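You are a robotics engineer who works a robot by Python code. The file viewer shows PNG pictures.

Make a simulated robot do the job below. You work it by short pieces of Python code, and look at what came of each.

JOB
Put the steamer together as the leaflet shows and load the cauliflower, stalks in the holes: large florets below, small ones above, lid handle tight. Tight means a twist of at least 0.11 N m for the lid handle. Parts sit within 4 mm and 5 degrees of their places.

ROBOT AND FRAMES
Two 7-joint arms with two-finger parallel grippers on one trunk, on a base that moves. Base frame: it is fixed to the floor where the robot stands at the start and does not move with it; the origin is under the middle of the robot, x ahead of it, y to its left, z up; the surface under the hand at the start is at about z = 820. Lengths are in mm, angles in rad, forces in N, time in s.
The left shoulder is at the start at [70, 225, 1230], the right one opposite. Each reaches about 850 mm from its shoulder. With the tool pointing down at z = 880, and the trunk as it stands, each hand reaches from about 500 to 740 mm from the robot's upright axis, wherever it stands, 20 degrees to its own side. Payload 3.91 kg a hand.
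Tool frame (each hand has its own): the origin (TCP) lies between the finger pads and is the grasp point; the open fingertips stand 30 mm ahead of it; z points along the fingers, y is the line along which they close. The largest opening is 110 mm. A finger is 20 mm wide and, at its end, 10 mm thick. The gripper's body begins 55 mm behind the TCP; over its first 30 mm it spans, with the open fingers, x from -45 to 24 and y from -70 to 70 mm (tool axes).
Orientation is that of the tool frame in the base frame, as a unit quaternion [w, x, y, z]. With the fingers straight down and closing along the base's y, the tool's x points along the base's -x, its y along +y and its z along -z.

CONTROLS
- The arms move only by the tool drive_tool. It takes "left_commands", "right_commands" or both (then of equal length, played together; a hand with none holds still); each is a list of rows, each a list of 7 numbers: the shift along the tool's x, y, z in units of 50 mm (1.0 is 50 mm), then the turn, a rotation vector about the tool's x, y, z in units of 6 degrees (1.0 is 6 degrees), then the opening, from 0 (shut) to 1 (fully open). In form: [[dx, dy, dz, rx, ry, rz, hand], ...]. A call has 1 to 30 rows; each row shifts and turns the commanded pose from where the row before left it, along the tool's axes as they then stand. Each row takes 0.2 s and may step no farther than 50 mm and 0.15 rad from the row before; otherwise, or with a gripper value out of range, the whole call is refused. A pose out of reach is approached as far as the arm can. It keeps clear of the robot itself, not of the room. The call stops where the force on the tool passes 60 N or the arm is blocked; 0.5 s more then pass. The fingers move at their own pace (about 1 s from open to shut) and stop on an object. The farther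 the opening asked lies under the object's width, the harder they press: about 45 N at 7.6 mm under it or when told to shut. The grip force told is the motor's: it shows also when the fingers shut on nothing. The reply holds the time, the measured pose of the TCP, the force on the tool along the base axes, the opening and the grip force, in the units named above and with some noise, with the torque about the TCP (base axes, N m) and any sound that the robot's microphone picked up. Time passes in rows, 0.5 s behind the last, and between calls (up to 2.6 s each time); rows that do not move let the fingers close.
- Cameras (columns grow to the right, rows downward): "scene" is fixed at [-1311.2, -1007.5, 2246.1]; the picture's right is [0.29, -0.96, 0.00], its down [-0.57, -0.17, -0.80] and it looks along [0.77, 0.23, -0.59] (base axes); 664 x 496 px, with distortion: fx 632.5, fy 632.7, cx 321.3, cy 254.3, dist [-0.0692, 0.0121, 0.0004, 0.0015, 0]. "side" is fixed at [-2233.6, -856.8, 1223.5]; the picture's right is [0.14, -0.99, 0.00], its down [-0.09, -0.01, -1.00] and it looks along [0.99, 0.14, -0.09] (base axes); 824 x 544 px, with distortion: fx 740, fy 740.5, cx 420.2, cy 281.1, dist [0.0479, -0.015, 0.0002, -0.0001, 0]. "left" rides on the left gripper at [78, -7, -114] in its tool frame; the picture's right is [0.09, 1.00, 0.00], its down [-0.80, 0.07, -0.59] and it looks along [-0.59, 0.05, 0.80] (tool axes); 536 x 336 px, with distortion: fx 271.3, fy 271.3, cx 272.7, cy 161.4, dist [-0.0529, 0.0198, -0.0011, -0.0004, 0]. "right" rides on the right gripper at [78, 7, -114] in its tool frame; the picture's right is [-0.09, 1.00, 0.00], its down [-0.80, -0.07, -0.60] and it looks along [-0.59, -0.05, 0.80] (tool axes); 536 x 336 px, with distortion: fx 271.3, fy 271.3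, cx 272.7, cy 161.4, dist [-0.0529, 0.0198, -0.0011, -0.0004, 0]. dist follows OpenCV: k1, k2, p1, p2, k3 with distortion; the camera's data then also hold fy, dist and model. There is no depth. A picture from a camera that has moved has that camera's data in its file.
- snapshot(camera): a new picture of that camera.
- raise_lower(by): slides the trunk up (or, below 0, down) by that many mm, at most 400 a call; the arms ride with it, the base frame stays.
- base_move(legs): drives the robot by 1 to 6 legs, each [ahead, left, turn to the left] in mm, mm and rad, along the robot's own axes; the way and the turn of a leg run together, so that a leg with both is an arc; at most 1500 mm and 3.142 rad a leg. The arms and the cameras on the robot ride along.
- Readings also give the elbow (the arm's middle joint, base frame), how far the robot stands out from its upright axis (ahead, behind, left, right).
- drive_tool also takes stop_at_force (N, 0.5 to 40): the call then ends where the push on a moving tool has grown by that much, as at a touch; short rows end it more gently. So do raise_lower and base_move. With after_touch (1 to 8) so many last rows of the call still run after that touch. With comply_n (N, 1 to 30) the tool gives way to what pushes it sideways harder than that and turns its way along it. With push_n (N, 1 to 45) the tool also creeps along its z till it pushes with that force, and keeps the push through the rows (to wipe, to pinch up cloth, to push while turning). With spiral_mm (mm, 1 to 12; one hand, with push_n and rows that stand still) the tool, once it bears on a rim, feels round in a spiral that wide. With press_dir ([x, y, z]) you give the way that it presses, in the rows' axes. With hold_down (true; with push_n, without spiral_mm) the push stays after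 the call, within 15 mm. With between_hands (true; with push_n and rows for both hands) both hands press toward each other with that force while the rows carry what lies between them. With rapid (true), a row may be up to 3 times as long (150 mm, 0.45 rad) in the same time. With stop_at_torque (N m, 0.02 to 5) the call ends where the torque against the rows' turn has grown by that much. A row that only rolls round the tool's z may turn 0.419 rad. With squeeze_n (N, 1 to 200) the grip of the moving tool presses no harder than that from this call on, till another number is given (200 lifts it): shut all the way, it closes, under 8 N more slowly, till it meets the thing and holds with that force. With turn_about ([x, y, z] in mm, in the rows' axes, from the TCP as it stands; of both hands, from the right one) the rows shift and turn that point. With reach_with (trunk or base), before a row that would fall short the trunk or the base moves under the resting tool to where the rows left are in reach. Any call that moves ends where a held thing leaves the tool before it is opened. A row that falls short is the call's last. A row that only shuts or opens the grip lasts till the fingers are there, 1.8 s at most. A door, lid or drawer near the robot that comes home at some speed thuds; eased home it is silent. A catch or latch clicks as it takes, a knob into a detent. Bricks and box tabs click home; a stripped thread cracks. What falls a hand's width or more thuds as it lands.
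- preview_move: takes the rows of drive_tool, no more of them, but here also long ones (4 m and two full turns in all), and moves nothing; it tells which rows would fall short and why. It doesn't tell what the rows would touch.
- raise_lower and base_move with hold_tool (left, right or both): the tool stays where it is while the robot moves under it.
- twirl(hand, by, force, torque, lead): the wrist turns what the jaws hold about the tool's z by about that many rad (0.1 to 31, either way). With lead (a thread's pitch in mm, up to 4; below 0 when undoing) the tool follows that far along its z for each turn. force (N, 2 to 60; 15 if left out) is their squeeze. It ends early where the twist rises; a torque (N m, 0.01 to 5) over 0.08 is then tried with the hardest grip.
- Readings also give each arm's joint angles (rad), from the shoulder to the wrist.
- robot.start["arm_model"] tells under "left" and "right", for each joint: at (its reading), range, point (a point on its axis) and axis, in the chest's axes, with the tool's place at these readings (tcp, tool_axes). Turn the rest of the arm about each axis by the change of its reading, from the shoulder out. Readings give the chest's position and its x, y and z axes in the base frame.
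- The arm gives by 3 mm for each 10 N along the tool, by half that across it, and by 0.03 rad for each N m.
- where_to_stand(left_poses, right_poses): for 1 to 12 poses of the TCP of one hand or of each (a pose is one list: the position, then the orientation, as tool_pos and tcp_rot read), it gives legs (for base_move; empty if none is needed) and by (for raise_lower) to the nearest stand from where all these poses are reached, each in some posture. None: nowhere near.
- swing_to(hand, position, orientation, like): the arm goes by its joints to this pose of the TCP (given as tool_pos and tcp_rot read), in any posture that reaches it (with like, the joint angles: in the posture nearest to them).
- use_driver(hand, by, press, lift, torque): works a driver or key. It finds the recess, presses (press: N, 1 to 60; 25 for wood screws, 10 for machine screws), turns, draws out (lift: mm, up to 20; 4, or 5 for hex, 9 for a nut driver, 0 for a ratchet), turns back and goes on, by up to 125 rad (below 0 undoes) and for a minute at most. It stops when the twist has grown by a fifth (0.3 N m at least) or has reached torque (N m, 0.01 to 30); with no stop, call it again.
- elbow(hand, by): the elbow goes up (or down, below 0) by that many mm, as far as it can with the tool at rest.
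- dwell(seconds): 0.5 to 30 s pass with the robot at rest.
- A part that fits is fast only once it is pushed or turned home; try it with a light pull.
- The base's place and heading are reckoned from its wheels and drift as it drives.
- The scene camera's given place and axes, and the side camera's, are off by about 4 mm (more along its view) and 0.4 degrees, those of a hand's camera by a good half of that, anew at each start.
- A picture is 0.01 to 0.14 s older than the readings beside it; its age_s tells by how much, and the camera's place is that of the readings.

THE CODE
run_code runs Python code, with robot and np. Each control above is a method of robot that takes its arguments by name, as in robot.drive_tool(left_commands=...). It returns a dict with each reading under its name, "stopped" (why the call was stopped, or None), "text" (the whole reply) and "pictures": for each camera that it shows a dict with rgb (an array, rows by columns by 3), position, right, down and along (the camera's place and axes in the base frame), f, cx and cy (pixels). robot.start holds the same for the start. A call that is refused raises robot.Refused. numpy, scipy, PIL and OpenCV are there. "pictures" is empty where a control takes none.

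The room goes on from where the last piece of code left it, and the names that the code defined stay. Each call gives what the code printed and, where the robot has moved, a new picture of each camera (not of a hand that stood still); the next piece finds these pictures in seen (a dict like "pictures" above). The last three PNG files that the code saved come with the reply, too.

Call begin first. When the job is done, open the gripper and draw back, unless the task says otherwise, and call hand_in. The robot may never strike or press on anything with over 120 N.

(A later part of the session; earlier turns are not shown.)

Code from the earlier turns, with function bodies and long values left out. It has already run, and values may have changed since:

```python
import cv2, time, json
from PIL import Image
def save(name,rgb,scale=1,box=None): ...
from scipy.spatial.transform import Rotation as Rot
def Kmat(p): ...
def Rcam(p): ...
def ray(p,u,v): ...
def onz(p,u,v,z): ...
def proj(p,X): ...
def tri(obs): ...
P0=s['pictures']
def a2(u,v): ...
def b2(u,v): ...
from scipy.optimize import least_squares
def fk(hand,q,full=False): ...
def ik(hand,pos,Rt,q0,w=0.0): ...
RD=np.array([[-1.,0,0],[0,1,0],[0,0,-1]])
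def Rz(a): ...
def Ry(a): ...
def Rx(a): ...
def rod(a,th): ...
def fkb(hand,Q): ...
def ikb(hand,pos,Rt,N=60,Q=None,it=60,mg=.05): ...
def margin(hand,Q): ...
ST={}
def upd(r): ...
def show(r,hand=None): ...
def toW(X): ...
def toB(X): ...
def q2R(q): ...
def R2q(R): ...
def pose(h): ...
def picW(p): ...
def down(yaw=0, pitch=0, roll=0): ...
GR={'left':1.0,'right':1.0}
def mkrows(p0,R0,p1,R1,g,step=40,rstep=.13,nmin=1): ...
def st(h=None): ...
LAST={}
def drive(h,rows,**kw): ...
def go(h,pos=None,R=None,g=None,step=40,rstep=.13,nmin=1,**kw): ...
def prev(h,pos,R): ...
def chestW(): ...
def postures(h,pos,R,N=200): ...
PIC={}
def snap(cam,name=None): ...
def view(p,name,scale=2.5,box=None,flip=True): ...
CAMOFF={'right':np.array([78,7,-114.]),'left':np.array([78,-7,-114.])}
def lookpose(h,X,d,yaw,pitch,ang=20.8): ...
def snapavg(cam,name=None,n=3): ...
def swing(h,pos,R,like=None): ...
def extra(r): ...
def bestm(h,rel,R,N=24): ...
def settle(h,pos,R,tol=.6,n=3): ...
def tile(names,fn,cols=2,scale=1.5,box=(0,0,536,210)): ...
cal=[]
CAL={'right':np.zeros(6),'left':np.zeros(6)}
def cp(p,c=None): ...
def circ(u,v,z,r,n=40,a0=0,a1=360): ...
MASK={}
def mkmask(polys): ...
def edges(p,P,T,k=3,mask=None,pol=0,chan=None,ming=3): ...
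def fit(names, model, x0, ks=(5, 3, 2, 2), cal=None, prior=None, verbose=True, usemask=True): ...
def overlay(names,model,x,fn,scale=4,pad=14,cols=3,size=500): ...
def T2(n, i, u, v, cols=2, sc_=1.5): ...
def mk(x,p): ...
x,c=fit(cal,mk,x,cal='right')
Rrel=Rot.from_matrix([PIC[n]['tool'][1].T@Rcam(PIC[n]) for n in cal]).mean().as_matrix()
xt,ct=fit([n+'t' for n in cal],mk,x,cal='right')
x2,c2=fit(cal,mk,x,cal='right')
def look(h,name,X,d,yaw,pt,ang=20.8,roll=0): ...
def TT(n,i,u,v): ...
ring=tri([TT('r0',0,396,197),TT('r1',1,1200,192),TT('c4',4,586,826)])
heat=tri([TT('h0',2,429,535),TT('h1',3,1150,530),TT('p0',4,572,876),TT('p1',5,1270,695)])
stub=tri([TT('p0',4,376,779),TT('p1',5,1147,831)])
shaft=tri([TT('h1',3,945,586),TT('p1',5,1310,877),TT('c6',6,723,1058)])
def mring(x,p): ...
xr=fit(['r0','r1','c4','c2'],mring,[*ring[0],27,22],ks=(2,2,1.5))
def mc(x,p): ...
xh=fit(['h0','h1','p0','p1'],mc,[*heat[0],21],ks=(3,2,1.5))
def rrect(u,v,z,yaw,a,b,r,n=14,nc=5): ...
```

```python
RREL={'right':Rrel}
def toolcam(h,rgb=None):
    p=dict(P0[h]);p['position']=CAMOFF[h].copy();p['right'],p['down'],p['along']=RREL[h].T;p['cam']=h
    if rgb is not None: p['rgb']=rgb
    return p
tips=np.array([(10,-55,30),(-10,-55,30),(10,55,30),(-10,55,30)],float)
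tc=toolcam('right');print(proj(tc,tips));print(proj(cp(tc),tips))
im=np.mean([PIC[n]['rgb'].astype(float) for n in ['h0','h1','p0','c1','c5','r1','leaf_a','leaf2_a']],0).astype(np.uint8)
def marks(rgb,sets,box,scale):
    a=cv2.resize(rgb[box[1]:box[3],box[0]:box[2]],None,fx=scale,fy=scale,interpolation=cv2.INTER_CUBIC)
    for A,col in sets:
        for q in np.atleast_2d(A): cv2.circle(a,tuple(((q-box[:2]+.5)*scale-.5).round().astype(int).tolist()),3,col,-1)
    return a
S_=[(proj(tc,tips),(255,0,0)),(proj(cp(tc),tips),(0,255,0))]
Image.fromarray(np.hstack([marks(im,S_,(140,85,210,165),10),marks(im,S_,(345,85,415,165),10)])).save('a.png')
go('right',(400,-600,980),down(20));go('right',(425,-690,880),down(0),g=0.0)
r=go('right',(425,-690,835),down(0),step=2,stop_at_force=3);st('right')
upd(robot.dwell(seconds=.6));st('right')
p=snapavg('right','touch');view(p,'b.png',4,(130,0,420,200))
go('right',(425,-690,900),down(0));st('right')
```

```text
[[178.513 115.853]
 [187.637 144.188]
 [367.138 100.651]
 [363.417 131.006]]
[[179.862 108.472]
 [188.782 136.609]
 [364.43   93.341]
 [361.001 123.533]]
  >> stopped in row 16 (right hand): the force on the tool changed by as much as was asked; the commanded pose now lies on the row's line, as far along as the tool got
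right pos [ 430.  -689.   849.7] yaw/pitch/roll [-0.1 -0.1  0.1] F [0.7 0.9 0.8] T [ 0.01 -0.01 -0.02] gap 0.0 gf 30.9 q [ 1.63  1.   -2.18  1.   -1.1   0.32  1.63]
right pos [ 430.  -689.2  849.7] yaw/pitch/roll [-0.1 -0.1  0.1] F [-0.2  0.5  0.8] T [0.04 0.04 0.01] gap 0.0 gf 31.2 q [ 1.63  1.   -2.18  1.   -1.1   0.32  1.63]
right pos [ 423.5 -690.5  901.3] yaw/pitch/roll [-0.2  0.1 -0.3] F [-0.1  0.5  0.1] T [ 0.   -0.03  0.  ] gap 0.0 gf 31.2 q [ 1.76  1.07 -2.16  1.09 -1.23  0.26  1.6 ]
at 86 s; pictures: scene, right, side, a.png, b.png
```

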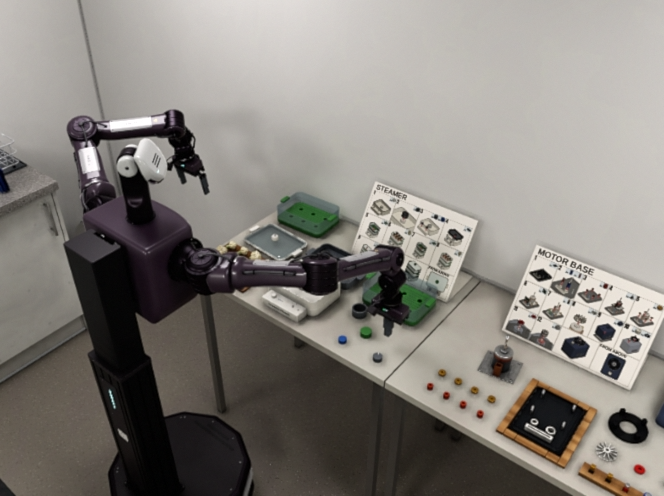

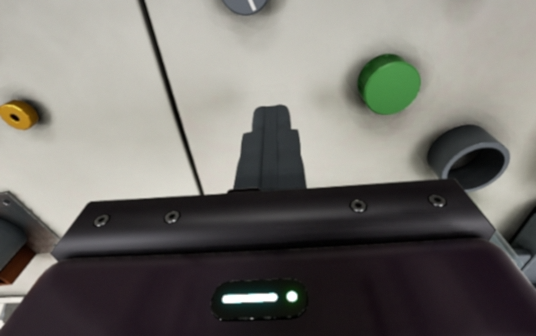

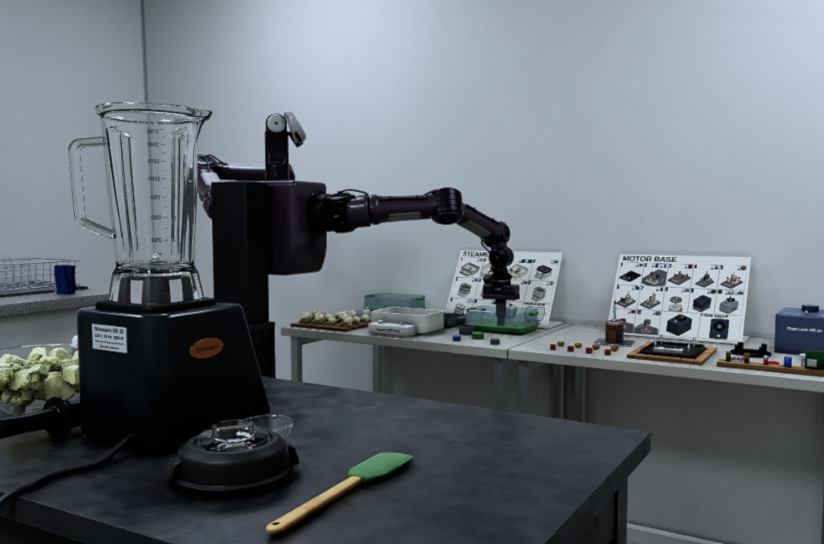

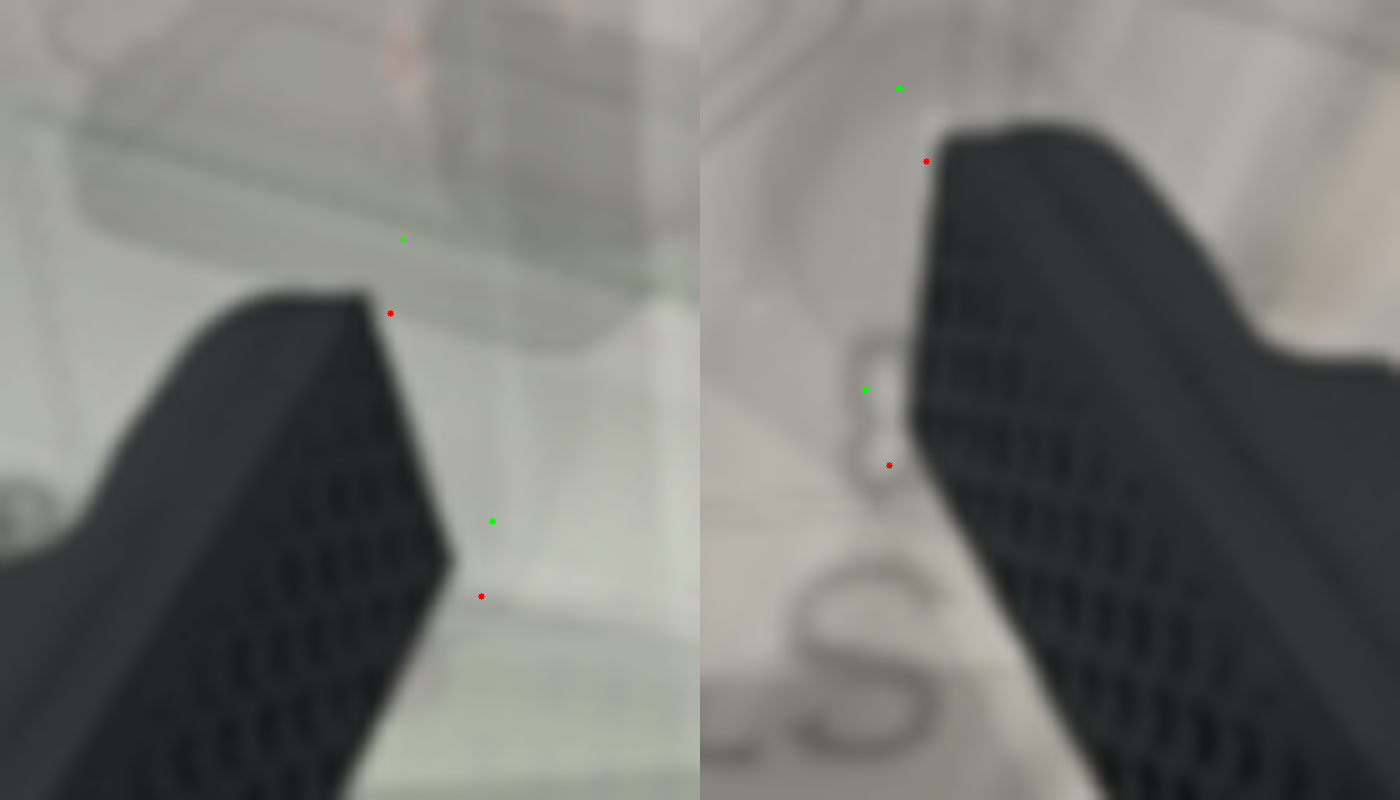

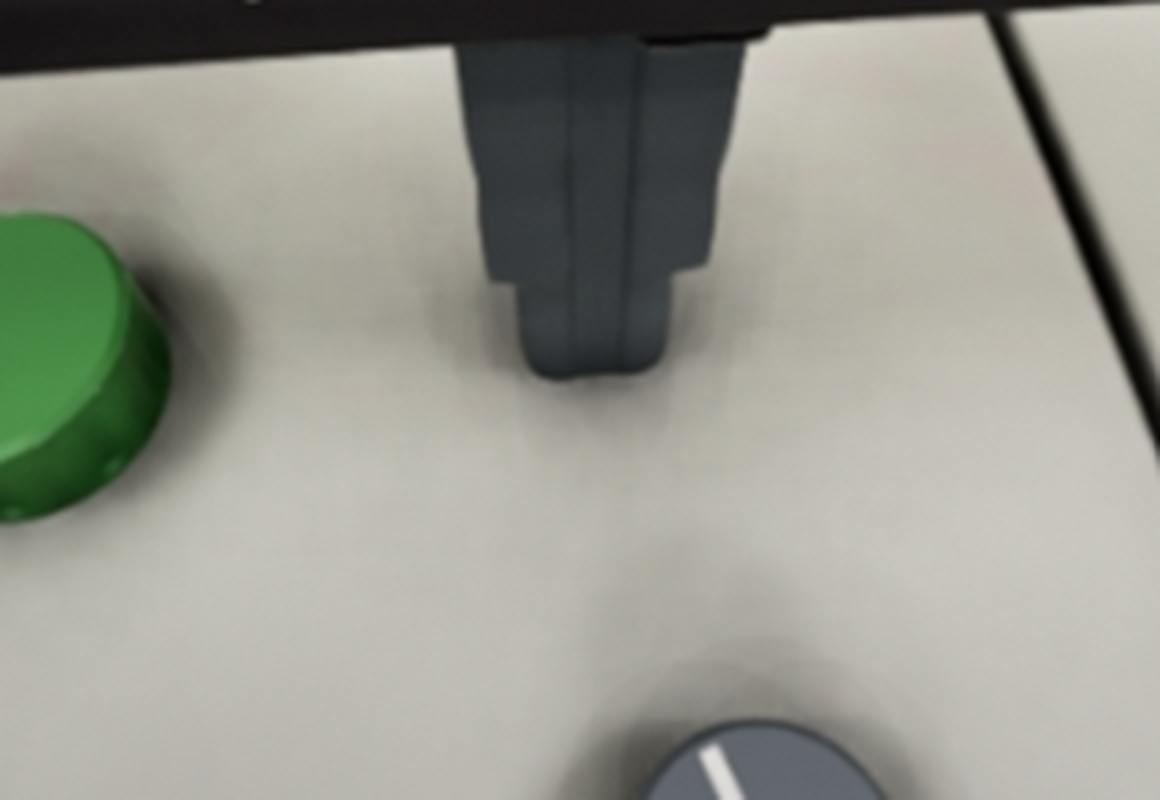

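```python
def camtcp(p,h):
    R=Rcam(p)@RREL[h].T; return p['position']-R@CAMOFF[h],R
def dbg(tag,h='right'):
    p=snap(h);t,R=camtcp(p,h);q,R2=pose(h);print(tag,'read',q.round(1),'cam',t.round(1),'diff',(t-q).round(1),np.degrees(Rot.from_matrix(R@R2.T).as_rotvec()).round(2))
for tgt in [(400,-600,960),(400,-600,930),(410,-600,930),(410,-590,930),(400,-600,930),(400,-480,930)]:
    r=go('right',tgt,down(0));print(tgt,list(r['pictures'].keys()));dbg(' end ')
    upd(robot.dwell(seconds=.7));dbg(' dwell')
FG={}
for g in (.25,.5,.75,1.0):
    go('right',g=g);upd(robot.dwell(seconds=.5));FG[g]=(ST['right_finger_gap'],snapavg('right')['rgb'])
print([v[0] for v in FG.values()])
Image.fromarray(np.vstack([cv2.resize(v[1][85:155,140:410],None,fx=5,fy=5,interpolation=cv2.INTER_CUBIC) for v in FG.values()])).save('a.png')
```

```text
(400, -600, 960) []
 end  read [ 399.6 -600.2  961.2] cam [ 400.2 -599.2  960.9] diff [ 0.6  1.  -0.3] [ 0.04 -0.06  0.2 ]
 dwell read [ 399.7 -600.4  961.1] cam [ 400.3 -599.4  960.9] diff [ 0.6  1.  -0.2] [ 0.05 -0.08  0.2 ]
(400, -600, 930) []
 end  read [ 401.5 -600.1  930.7] cam [ 401.6 -599.9  929.5] diff [ 0.1  0.2 -1.2] [0.04 0.13 0.  ]
 dwell read [ 401.5 -600.3  930.5] cam [ 401.6 -600.2  929.3] diff [ 0.1  0.1 -1.2] [0.17 0.04 0.22]
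(410, -600, 930) []
 end  read [ 409.3 -599.9  929.7] cam [ 410.6 -598.4  927.6] diff [ 1.2  1.5 -2.1] [-0.12  0.14  0.1 ]
 dwell read [ 409.4 -599.8  929.8] cam [ 410.6 -598.4  927.7] diff [ 1.2  1.5 -2.1] [-0.14  0.12  0.1 ]
(410, -590, 930) []
 end  read [ 408.8 -589.5  927.8] cam [ 412.4 -589.6  928. ] diff [ 3.6 -0.1  0.2] [ 0.03  0.03 -0.02]
 dwell read [ 409.1 -589.7  927.5] cam [ 412.6 -589.8  927.8] diff [ 3.5 -0.1  0.3] [ 0.06  0.01 -0.03]
(400, -600, 930) []
 end  read [ 400.4 -600.3  931.6] cam [ 402.1 -600.4  930.2] diff [ 1.7 -0.1 -1.4] [0.1  0.05 0.04]
 dwell read [ 401.  -598.8  931.9] cam [ 401.2 -599.7  930.7] diff [ 0.2 -1.  -1.2] [ 0.05 -0.07 -0.08]
(400, -480, 930) []
 end  read [ 398.4 -482.5  927.5] cam [ 400.6 -482.5  926.2] diff [ 2.2 -0.1 -1.3] [-0.05 -0.12  0.01]
 dwell read [ 398.7 -482.9  927.5] cam [ 400.1 -481.8  927.5] diff [1.4 1.1 0. ] [ 0.05 -0.03  0.13]
[28.1, 55.0, 81.9, 110.0]
at 102 s; pictures: scene, right, side, a.png
```

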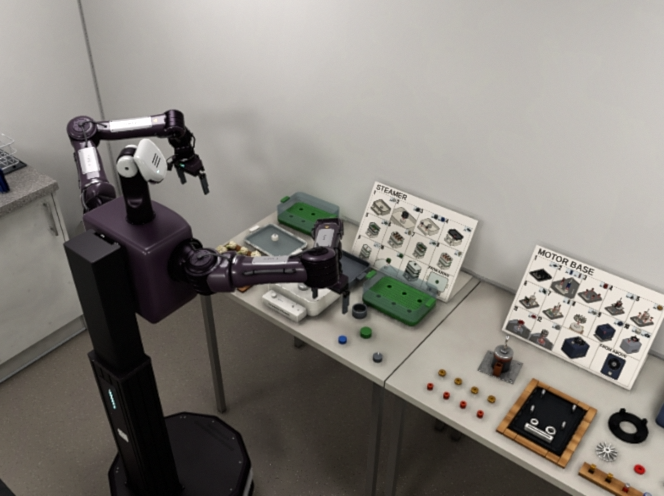

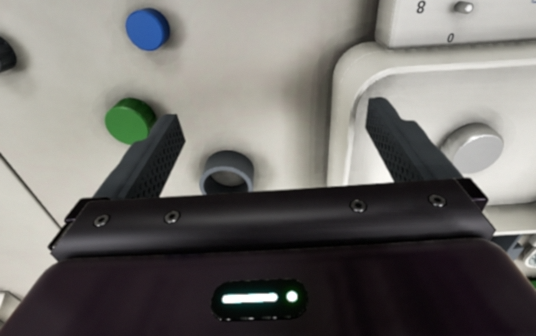

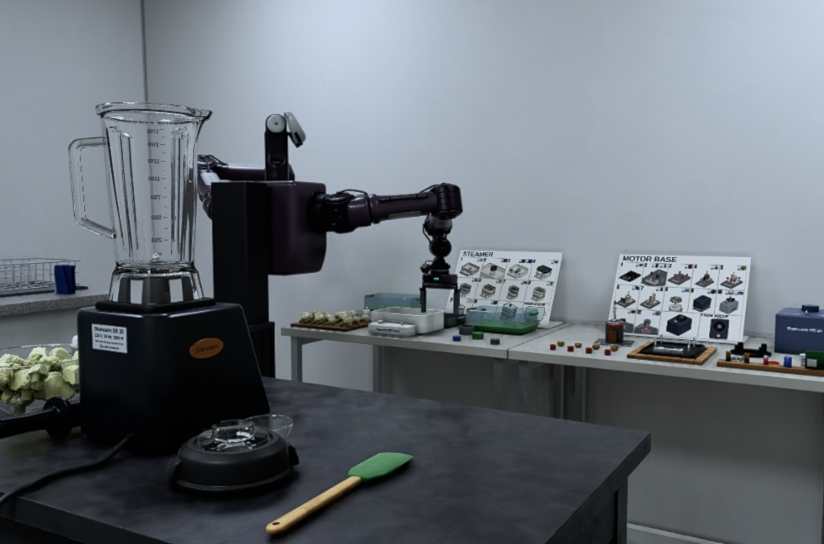

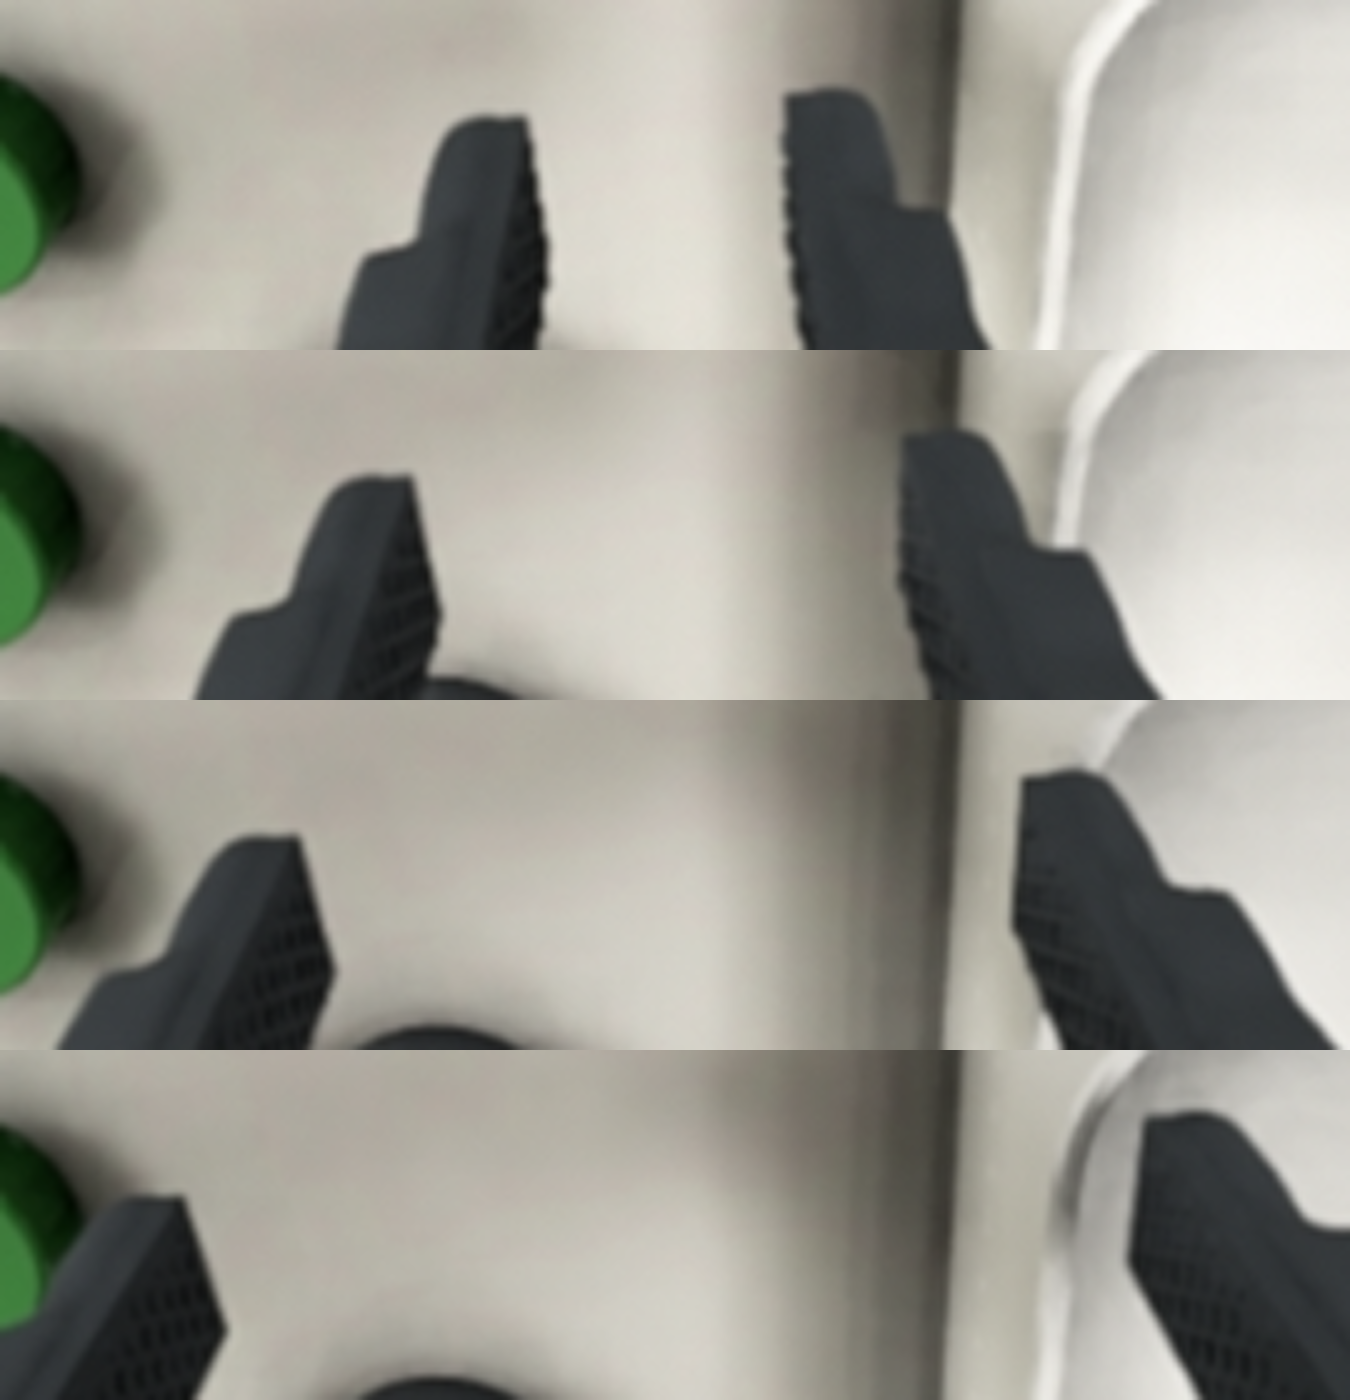

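```python
CAMOFF={'right':np.array([77.6,7,-113.5]),'left':np.array([77.6,-7,-113.5])}
CMD={}
def rblend(R0,R1,k): return R0@Rot.from_rotvec(k*Rot.from_matrix(R0.T@R1).as_rotvec()).as_matrix()
def resetcmd(h):
    p,R=pose(h);CMD[h]=[p,R,1.3,1.]
for h in('left','right'): resetcmd(h)
def applyrows(p,R,rows):
    for w in rows:
        p=p+R@np.array(w[:3])*50;R=R@Rot.from_rotvec(np.array(w[3:6])*np.radians(6)).as_matrix()
    return p,R
def fuse(h,pm,Rm,var=1.5):
    p,R,P,PR=CMD[h];k=P/(P+var);kr=PR/(PR+1.5)
    CMD[h]=[p+k*(pm-p),rblend(R,Rm,kr),P*(1-k),PR*(1-kr)]
def drive(h,rows,free=True,**kw):
    for i in range(0,len(rows),30):
        part=rows[i:i+30];pb,Rb=CMD[h][:2]
        r=upd(robot.drive_tool(**{h+'_commands':part},**kw));LAST['r']=r
        x=extra(r)
        if x: print('  >>',x)
        p,R=applyrows(pb,Rb,part);pm,Rm=pose(h);L=np.linalg.norm(p-pb)
        odd=r['stopped'] or 'out of reach' in x or any(k in kw for k in('push_n','comply_n','spiral_mm'))
        if r['stopped'] and 'as far along as the tool got' in x and 'push_n' not in kw and 'comply_n' not in kw and L>0:
            d=(p-pb)/L;CMD[h][0]=pb+d*((pm-pb)@d);CMD[h][1]=rblend(Rb,R,np.clip((pm-pb)@d/L,0,1));CMD[h][2]+=.2
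        elif odd or (free and np.linalg.norm(pm-p)>6):
            if not odd: print('  (off by',(pm-p).round(1),')')
            resetcmd(h)
        else:
            CMD[h][0],CMD[h][1]=p,R;CMD[h][2]+=.02+L*.001;CMD[h][3]+=.03
            if free and L>.5: fuse(h,pm,Rm)
        if r['stopped']: break
    return r
def go(h,pos=None,R=None,g=None,step=40,rstep=.13,nmin=1,**kw):
    p0,R0=CMD[h][:2]
    if g is not None: GR[h]=g
    return drive(h,mkrows(p0,R0,p0 if pos is None else np.array(pos,float),R0 if R is None else R,GR[h],step,rstep,nmin),**kw)
def rel(h,d,**kw): return go(h,CMD[h][0]+np.array(d,float),**kw)
go('right',(380,-590,935),down(0))
ref=None
base=CMD['right'][0].copy()
for d in [(0,0,0),(15,0,0),(-15,0,0),(0,15,0),(0,-15,0),(0,0,15),(0,0,-15),(15,0,0),(-15,0,0),(0,0,15)]:
    R=CMD['right'][1];w=[*(R.T@np.array(d)/50),0,0,0,1.];wb=[-w[0],-w[1],-w[2],0,0,0,1.]
    upd(robot.drive_tool(right_commands=[w,[0]*6+[1.],[0]*6+[1.],wb]))
    p=snap('right');g_=cv2.cvtColor(p['rgb'],cv2.COLOR_RGB2GRAY).astype(np.float32)[5:130,195:355]
    if ref is None: ref=g_
    W=np.eye(2,3,dtype=np.float32);_,W=cv2.findTransformECC(ref,g_,W,cv2.MOTION_TRANSLATION)
    print(d,'px',W[:,2].round(2),'read',(pose('right')[0]-base).round(1),'cam',(camtcp(p,'right')[0]-base).round(1))
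```

```text
(0, 0, 0) px [-0.  0.] read [0.1 1.3 0. ] cam [1.  1.  0.3]
(15, 0, 0) px [ 0.9  -2.12] read [1.8 2.1 3.1] cam [ 2.1 -0.6  2.5]
(-15, 0, 0) px [ 0.85 -2.68] read [1.1 0.9 2. ] cam [1.5 1.1 2.5]
(0, 15, 0) px [2.74 0.02] read [ 0.7 -1.3  1.7] cam [1.  0.8 1.1]
(0, -15, 0) px [1.55 0.08] read [-0.9  0.4  2.8] cam [0.1 0.8 2.4]
(0, 0, 15) px [ 1.58 -0.16] read [0.6 0.2 4. ] cam [0.  0.9 4.2]
(0, 0, -15) px [ 0.81 -0.12] read [-0.1  2.4  2.2] cam [-0.   2.3  2.2]
(15, 0, 0) px [ 1.93 -1.87] read [0.7 0.5 1.3] cam [0.3 0.2 1.9]
(-15, 0, 0) px [ 0.77 -2.72] read [1.1 0.9 2. ] cam [0.9 2.1 2. ]
(0, 0, 15) px [ 1.63 -1.04] read [1.1 0.4 0.8] cam [ 1.3 -0.2  3.3]
at 115 s; pictures: scene, right, side
```

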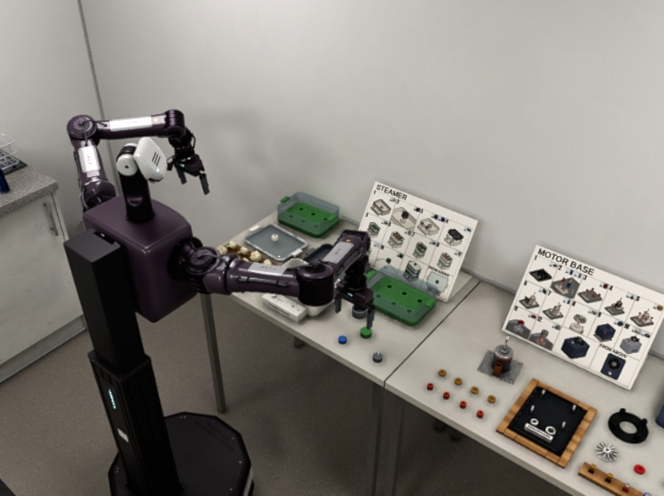

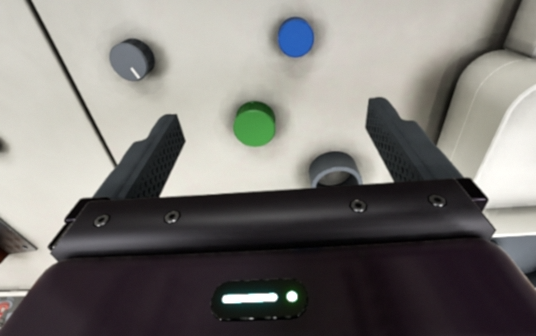

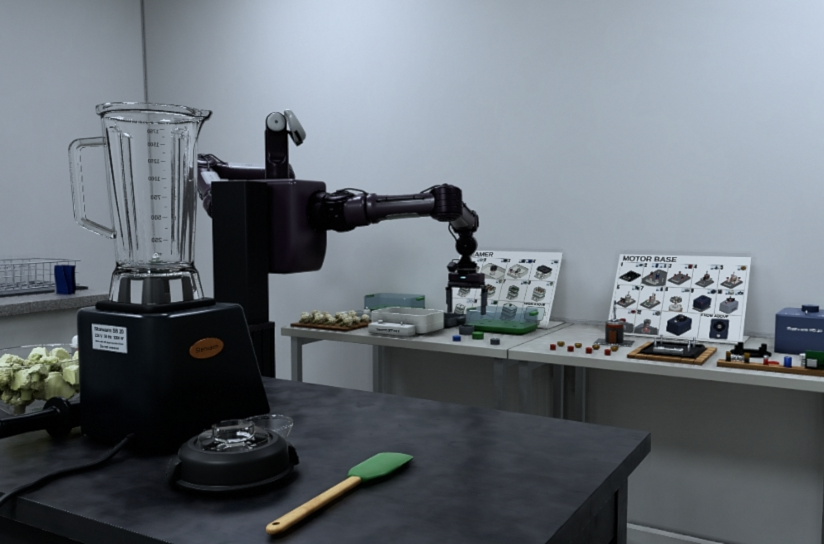

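```python
def blendpic(p):
    h=p['cam'];t,R=p['tool'];tc_,Rc=camtcp(p,h);t2=(t+tc_)/2;R2=rblend(Rc,R,.45)
    p['position']=t2+R2@CAMOFF[h];p['right'],p['down'],p['along']=(R2@RREL[h]).T;p['tool']=(t2,R2);p['blend']=True
    return p
for n in list(PIC):
    if n.endswith('t') and n[0]=='c': del PIC[n]
    elif not PIC[n].get('blend'): blendpic(PIC[n])
def snap(cam,name=None,n=1):
    rs=[robot.snapshot(camera=cam)['pictures'][cam] for i in range(n)];p=picW(rs[-1]);p['cam']=cam
    if n>1: p['rgb']=np.mean([q['rgb'].astype(float) for q in rs],0).round().astype(np.uint8)
    if cam in('left','right'): p['tool']=pose(cam);p['gap']=ST[cam+'_finger_gap'];blendpic(p)
    if name: PIC[name]=p
    return p
def snapavg(cam,name=None,n=3): return snap(cam,name,n)
fo=[(28.1,1,-1,527,117),(28.1,1,1,785,95),(55,1,-1,412,124),(55,-1,-1,441,265),(55,1,1,903,86),(55,-1,1,898,232),(81.9,1,-1,299,134),(81.9,-1,-1,336,272),(81.9,1,1,1023,77),(81.9,-1,1,1013,225),(110,1,-1,184,145),(110,-1,-1,228,282),(110,1,1,1145,68),(110,-1,1,1128,212)]
FOBS={'right':[(g,sx,sy,140+u/5-.5,85+v/5-.5) for g,sx,sy,u,v in fo]}
def fingres(h,c,f):
    p=cp(toolcam(h),c);X=[(sx*f[0],sy*(g+f[1])/2,f[2]) for g,sx,sy,u,v in FOBS[h]]
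    return np.r_[(proj(p,X)-np.array(FOBS[h])[:,3:]).ravel()/.4,(f[2]-30)/.7]
def calfit(h,groups,ks=(3,2,1.5,1.5),pw=.6):
    # groups: list of (names,model,x0); per-view pose noise is estimated too
    names=sorted({n for g in groups for n in g[0]});xs=[np.array(g[2],float) for g in groups];c=CAL[h].copy();f=np.array([9.7,1.7,30]);dv=np.zeros((len(names),6))
    cuts=np.cumsum([6,3,dv.size]+[len(x) for x in xs])[:-1]
    def pv(n,c,dv):
        p=cp(PIC[n],c);d=dv[names.index(n)];R=Rot.from_rotvec(np.radians(d[3:])).as_matrix();t=PIC[n]['tool'][0]
        p['position']=t+R@(p['position']-t)+d[:3]
        for k in('right','down','along'): p[k]=R@p[k]
        return p
    for k in ks:
        obs=[]
        for (ns,model,_),x in zip(groups,xs):
            for n in ns:
                p=pv(n,c,dv);o=[]
                for P,T,opt in model(x,p):
                    opt=dict(opt);vis=opt.pop('vis',True);e,nn,ok=edges(p,P,T,k,PIC[n].get('mask',MASK[h]),**opt);o.append((e,nn,ok&vis))
                obs.append([np.concatenate(q) for q in zip(*o)])
        def res(z,split=False):
            c,f,dv,*xs=np.split(z,cuts);dv=dv.reshape(-1,6);out=[];i=0;ps={n:pv(n,c,dv) for n in names}
            for (ns,model,_),x in zip(groups,xs):
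                PP=np.concatenate([m[0] for m in model(x,ps[ns[0]])])
                for n in ns:
                    e,nn,ok=obs[i];i+=1;r=((proj(ps[n],PP)-e)*nn).sum(1)[ok];out.append(r)
            if split: return out
            r=np.concatenate(out);r=np.sign(r)*np.sqrt(2*(np.sqrt(1+(r/.4)**2)-1))*.4/pw
            return np.r_[r,fingres(h,c,f),c/[2,2,2,.25,.25,.25],(dv/[.5,.5,.5,.06,.06,.06]).ravel()]
        r=least_squares(res,np.r_[c,f,dv.ravel(),np.concatenate(xs)],max_nfev=6);c,f,dv,*xs=np.split(r.x,cuts);dv=dv.reshape(-1,6)
    print('rms',[round(float(np.sqrt(np.mean(o**2))),2) for o in res(r.x,True) if len(o)]);print('cal',c,'fing',f,'fres',np.abs(fingres(h,c,f)).mean());print('dv std',dv.std(0))
    return c,xs
r=least_squares(lambda z:np.r_[fingres('right',z[:6],z[6:]),z[:6]/[2,2,2,.25,.25,.25]],[0]*6+[9.7,1.7,30]);print(r.x)
CAL['right']=r.x[:6]
def mrim(x,p): return [(*rrect(x[0],x[1],x[2],x[3],x[4],x[5],x[6]),{'pol':0}),(*rrect(x[0],x[1],x[2],x[3],x[4]-x[7],x[5]-x[7],x[6]-x[7]),{})]
for n,i,u,v in [('h0',2,303,376),('h1',3,1283,373),('p1',5,1070,730),('p1',5,1462,825),('h0',2,630,448)]: print(onz(*TT(n,i,u,v),892))
xb0=[458,-325,892,0,82,110,25,3.5]
overlay(['h0','h1','p0','p1','o1'],mrim,xb0,'a.png',size=520)
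```

```text
[ 0.464  1.438  0.552 -0.059 -0.032 -0.081  9.529  1.698 30.05 ]
[ 526.15  -226.091  892.   ]
[ 529.158 -224.226  892.   ]
[ 385.19  -226.359  892.   ]
[ 384.473 -421.64   892.   ]
[ 526.72  -425.406  892.   ]
at 115 s; pictures: a.png
```

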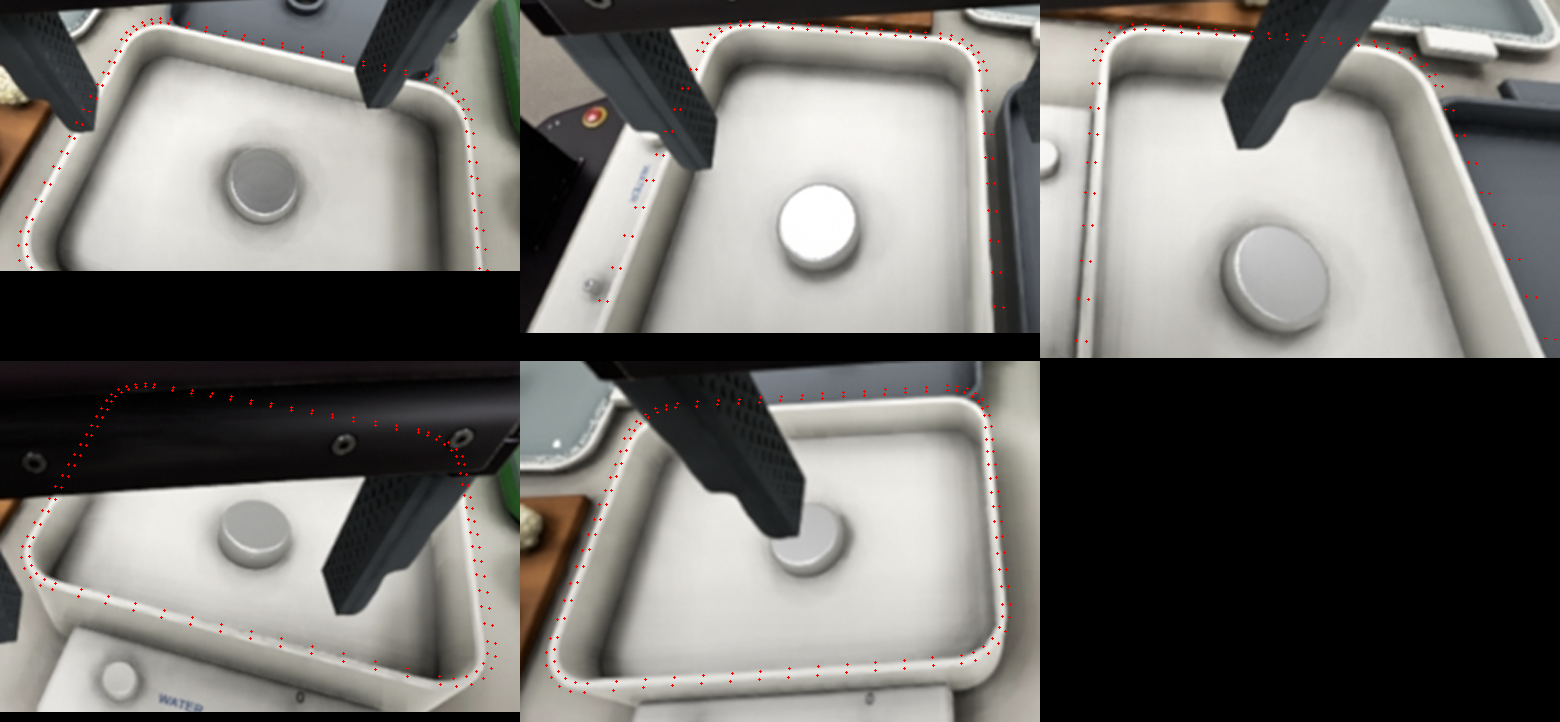

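```python
def mrim(x,p): return [(*rrect(x[0],x[1],x[2],x[3],x[4],x[5],x[6]),{'pol':1}),(*rrect(x[0],x[1],x[2],x[3],x[4]-x[7],x[5]-x[7],x[6]-x[7]),{'pol':-1})]
hv=['h0','h1','p0','p1','o1']
xb=fit(hv,mrim,[456,-324,892,0,78,108,25,3.5],ks=(6,4,3,2));print(xb)
xk=fit(cal,mk,x2-np.tile([0,0,3,0],3),ks=(3,2,2));print(xk)
xr=fit(['r0','r1','c4','c2'],mring,xr-[0,0,3,0,0],ks=(2,2,1.5));print(xr)
t0=time.time()
c,xs=calfit('right',[(hv,mrim,xb),(cal,mk,xk),(['r0','r1','c4','c2'],mring,xr)],ks=(2,1.5));print(xs,time.time()-t0)
CAL['right']=c;xb,xk,xr=xs
overlay(hv,mrim,xb,'a.png',size=520)
```

```text
rms [(82, 0.8), (74, 0.54), (72, 0.7), (75, 0.62), (135, 0.64)]
[ 456.816 -324.037  888.167   -1.095   79.98   109.905   25.42     4.093]
rms [(118, 0.84), (116, 0.69), (95, 0.62), (78, 0.6), (118, 0.71), (97, 0.82), (99, 1.2), (76, 0.86)]
[ 425.098 -609.174  836.02    19.315  352.908 -567.58   831.418   13.615  357.156 -701.014  833.554   14.941]
rms [(77, 0.6), (80, 0.4), (79, 0.65), (35, 0.65)]
[ 493.574 -534.559  847.127   25.987   21.439]
rms [0.39, 0.33, 0.3, 0.45, 0.33, 0.46, 0.32, 0.43, 0.43, 0.46, 0.53, 0.49, 0.41, 0.33, 0.33, 0.28, 0.27]
cal [ 0.831  1.013  0.227 -0.337 -0.148 -0.114] fing [ 9.527  1.554 29.392] fres 0.4449588022654816
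dv std [0.402 0.4   0.363 0.028 0.018 0.045]
[array([ 456.962, -324.005,  889.216,   -0.996,   79.621,  109.656,   25.461,    4.065]), array([ 425.097, -609.062,  838.396,   19.154,  353.448, -567.978,  834.391,   13.42 ,  357.24 , -700.426,  836.209,   14.88 ]), array([ 493.864, -534.399,  847.568,   25.971,   21.371])] 19.044458627700806
at 115 s; pictures: a.png
```

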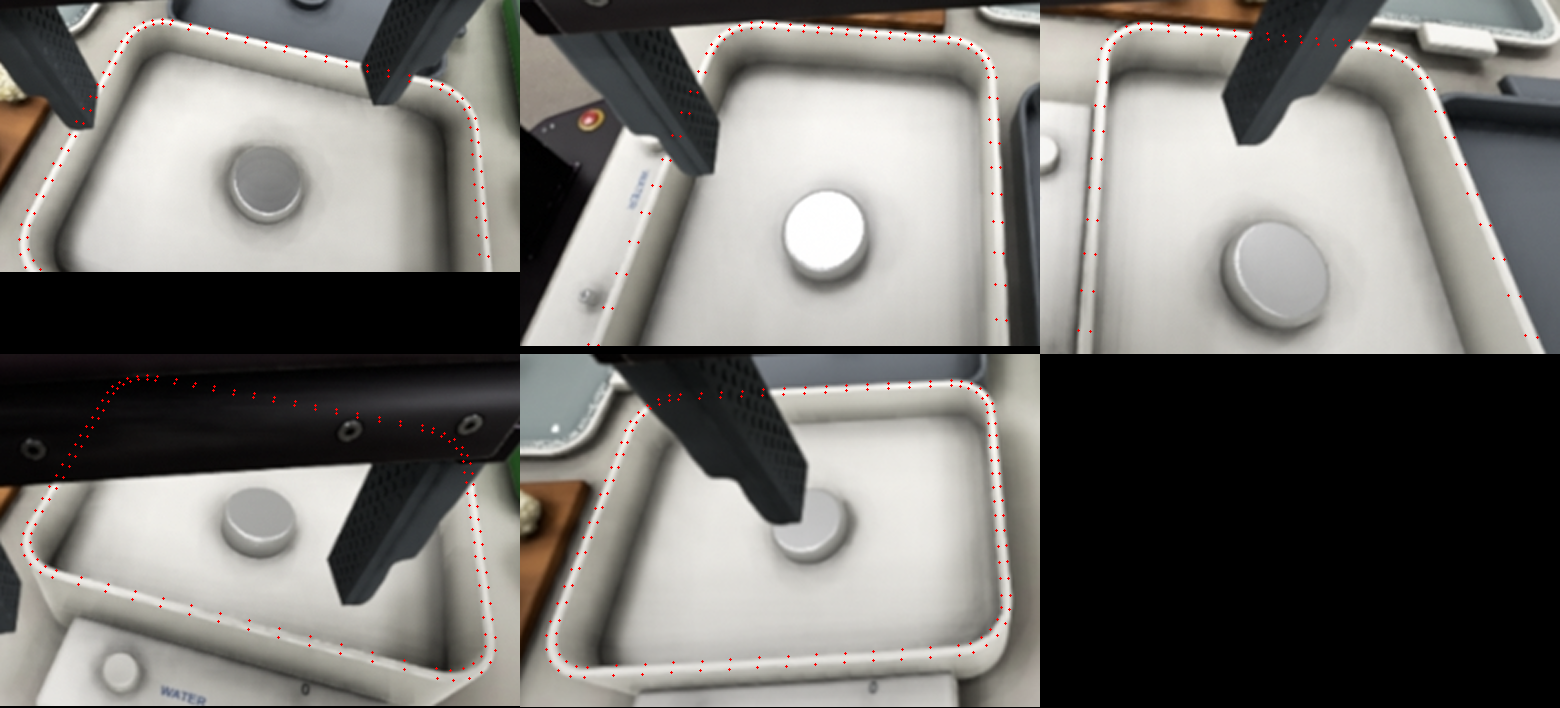

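```python
def grip(h,g,sq=None,n=1):
    GR[h]=g;kw={} if sq is None else dict(squeeze_n=sq)
    return drive(h,[[0]*6+[float(g)]]*n,**kw)
resetcmd('right')
go('right',(493.9,-534.4,935),down(10),g=.68)
go('right',(493.9,-534.4,890),down(10))
p=snap('right','rg0',2);p['mask']=np.ones((336,536),np.uint8);p['mask'][175:]=0
xr2=fit(['rg0'],lambda x,p:mring([x[0],x[1],*xr[2:]],p),xr[:2],ks=(2,1.5));print(xr2);st('right')
go('right',(493.9,-534.4,857),down(10),step=10,stop_at_force=6);st('right')
grip('right',0,20);upd(robot.dwell(seconds=.6));st('right')
p=snap('right','rg1',2);view(p,'a.png',4,(130,0,420,200))
```

```text
rms [(76, 0.4)]
[ 493.558 -534.886]
right pos [ 494.2 -532.2  887.9] yaw/pitch/roll [9.9 0.1 0. ] F [-0.7 -0.4  0.7] T [ 0.05 -0.02 -0.01] gap 75.0 gf 0.0 q [ 1.7   0.77 -2.09  1.15 -1.2   0.25  1.79]
right pos [ 494.6 -535.1  857.8] yaw/pitch/roll [10.5  0.1  0. ] F [ 0.5  0.  -0.6] T [ 0.02 -0.05  0.  ] gap 75.0 gf 0.0 q [ 1.63  0.75 -2.09  1.11 -1.14  0.25  1.77]
right pos [ 494.3 -535.3  858.3] yaw/pitch/roll [10.5 -0.1 -0.2] F [0.  0.8 0.3] T [-0.02 -0.02 -0.01] gap 50.7 gf 17.2 q [ 1.63  0.75 -2.09  1.11 -1.14  0.24  1.77]
at 122 s; pictures: scene, right, side, a.png
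```

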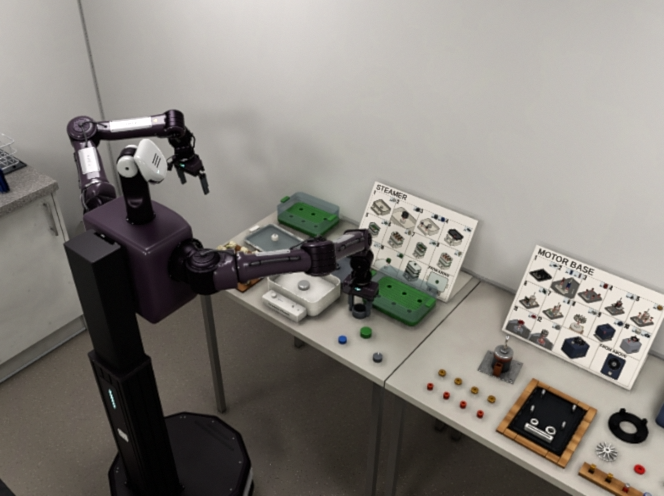

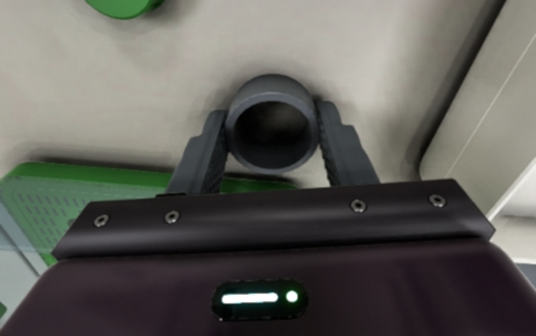

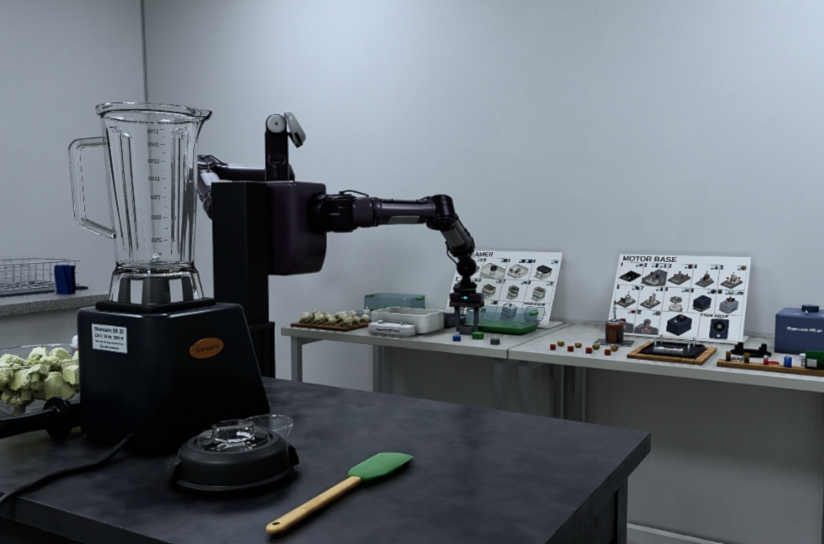

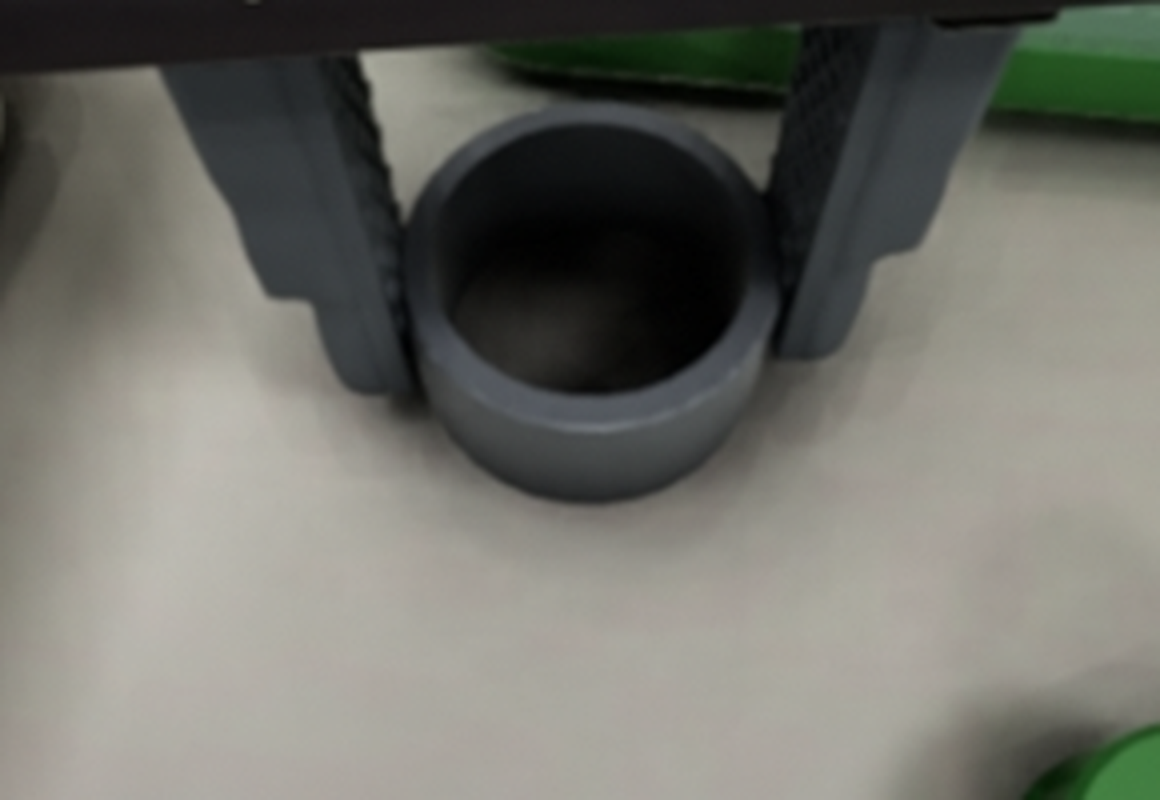

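```python
def fingermask(h,gap,extra_=()):
    p=cp(toolcam(h));polys=[]
    for sy in(-1,1):
        for (z0,z1,t) in((30,10,10.5),(12,-60,19)):
            X=[(sx*10.5,sy*(gap/2+a),z) for sx in(-1,1) for a in(0,t) for z in(z0,z1)]
            polys.append(cv2.convexHull(proj(p,X).astype(np.float32))[:,0])
    polys.append([(0,336),(0,300),(45,245),(78,198),(474,177),(497,235),(536,280),(536,336)] if h=='right' else [(0,336),(0,310),(40,228),(77,178),(480,205),(510,265),(536,300),(536,336)])
    for X in extra_: polys.append(cv2.convexHull(proj(p,X).astype(np.float32))[:,0])
    return mkmask(polys)
def inhand(name):
    # picture re-posed as if the tool stood at the origin, fingers straight down, yaw 0
    p=dict(PIC[name]);h=p['cam'];p['position']=RD@CAMOFF[h];p['right'],p['down'],p['along']=(RD@RREL[h]).T
    p['mask']=fingermask(h,p['gap']);PIC[name+'_h']=p;return name+'_h'
go('right',(494,-534,955),down(10))
go('right',(457,-324,955),down(10))
p=snap('right','rg2',2);n=inhand('rg2');PIC[n]['mask']=fingermask('right',70)
xi=fit([n],lambda x,p:mring([x[0],x[1],x[2],26,21.4],p),[0,0,-10],ks=(3,2,1.5));print('ring in hand',xi)
xi=fit([n],lambda x,p:mring([x[0],x[1],-10.2,26,21.4],p),[0,0],ks=(3,2,1.5));print('ring in hand',xi)
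overlay([n],lambda x,p:mring([x[0],x[1],-10.2,26,21.4],p),xi,'a.png')
st('right')
p['mask']=fingermask('right',p['gap'],[np.r_[circ(0,0,8,27)[0],circ(0,0,39,27)[0]]])
print(fit(['rg2'],lambda x,p:mrim([x[0],x[1],*xb[2:]],p),xb[:2],ks=(3,2)))
```

```text
rms [(72, 0.68)]
ring in hand [  0.115   0.043 -10.674]
rms [(71, 0.69)]
ring in hand [-0.113  0.04 ]
right pos [ 456.9 -323.8  956.6] yaw/pitch/roll [9.9 0.1 0.1] F [-0.6 -0.6 -1. ] T [-0.01  0.03  0.  ] gap 50.7 gf 16.7 q [ 1.86  0.54 -2.03  1.56 -1.26  0.25  2.38]
rms [(70, 0.77)]
[ 456.198 -323.414]
at 125 s; pictures: scene, right, side, a.png
```

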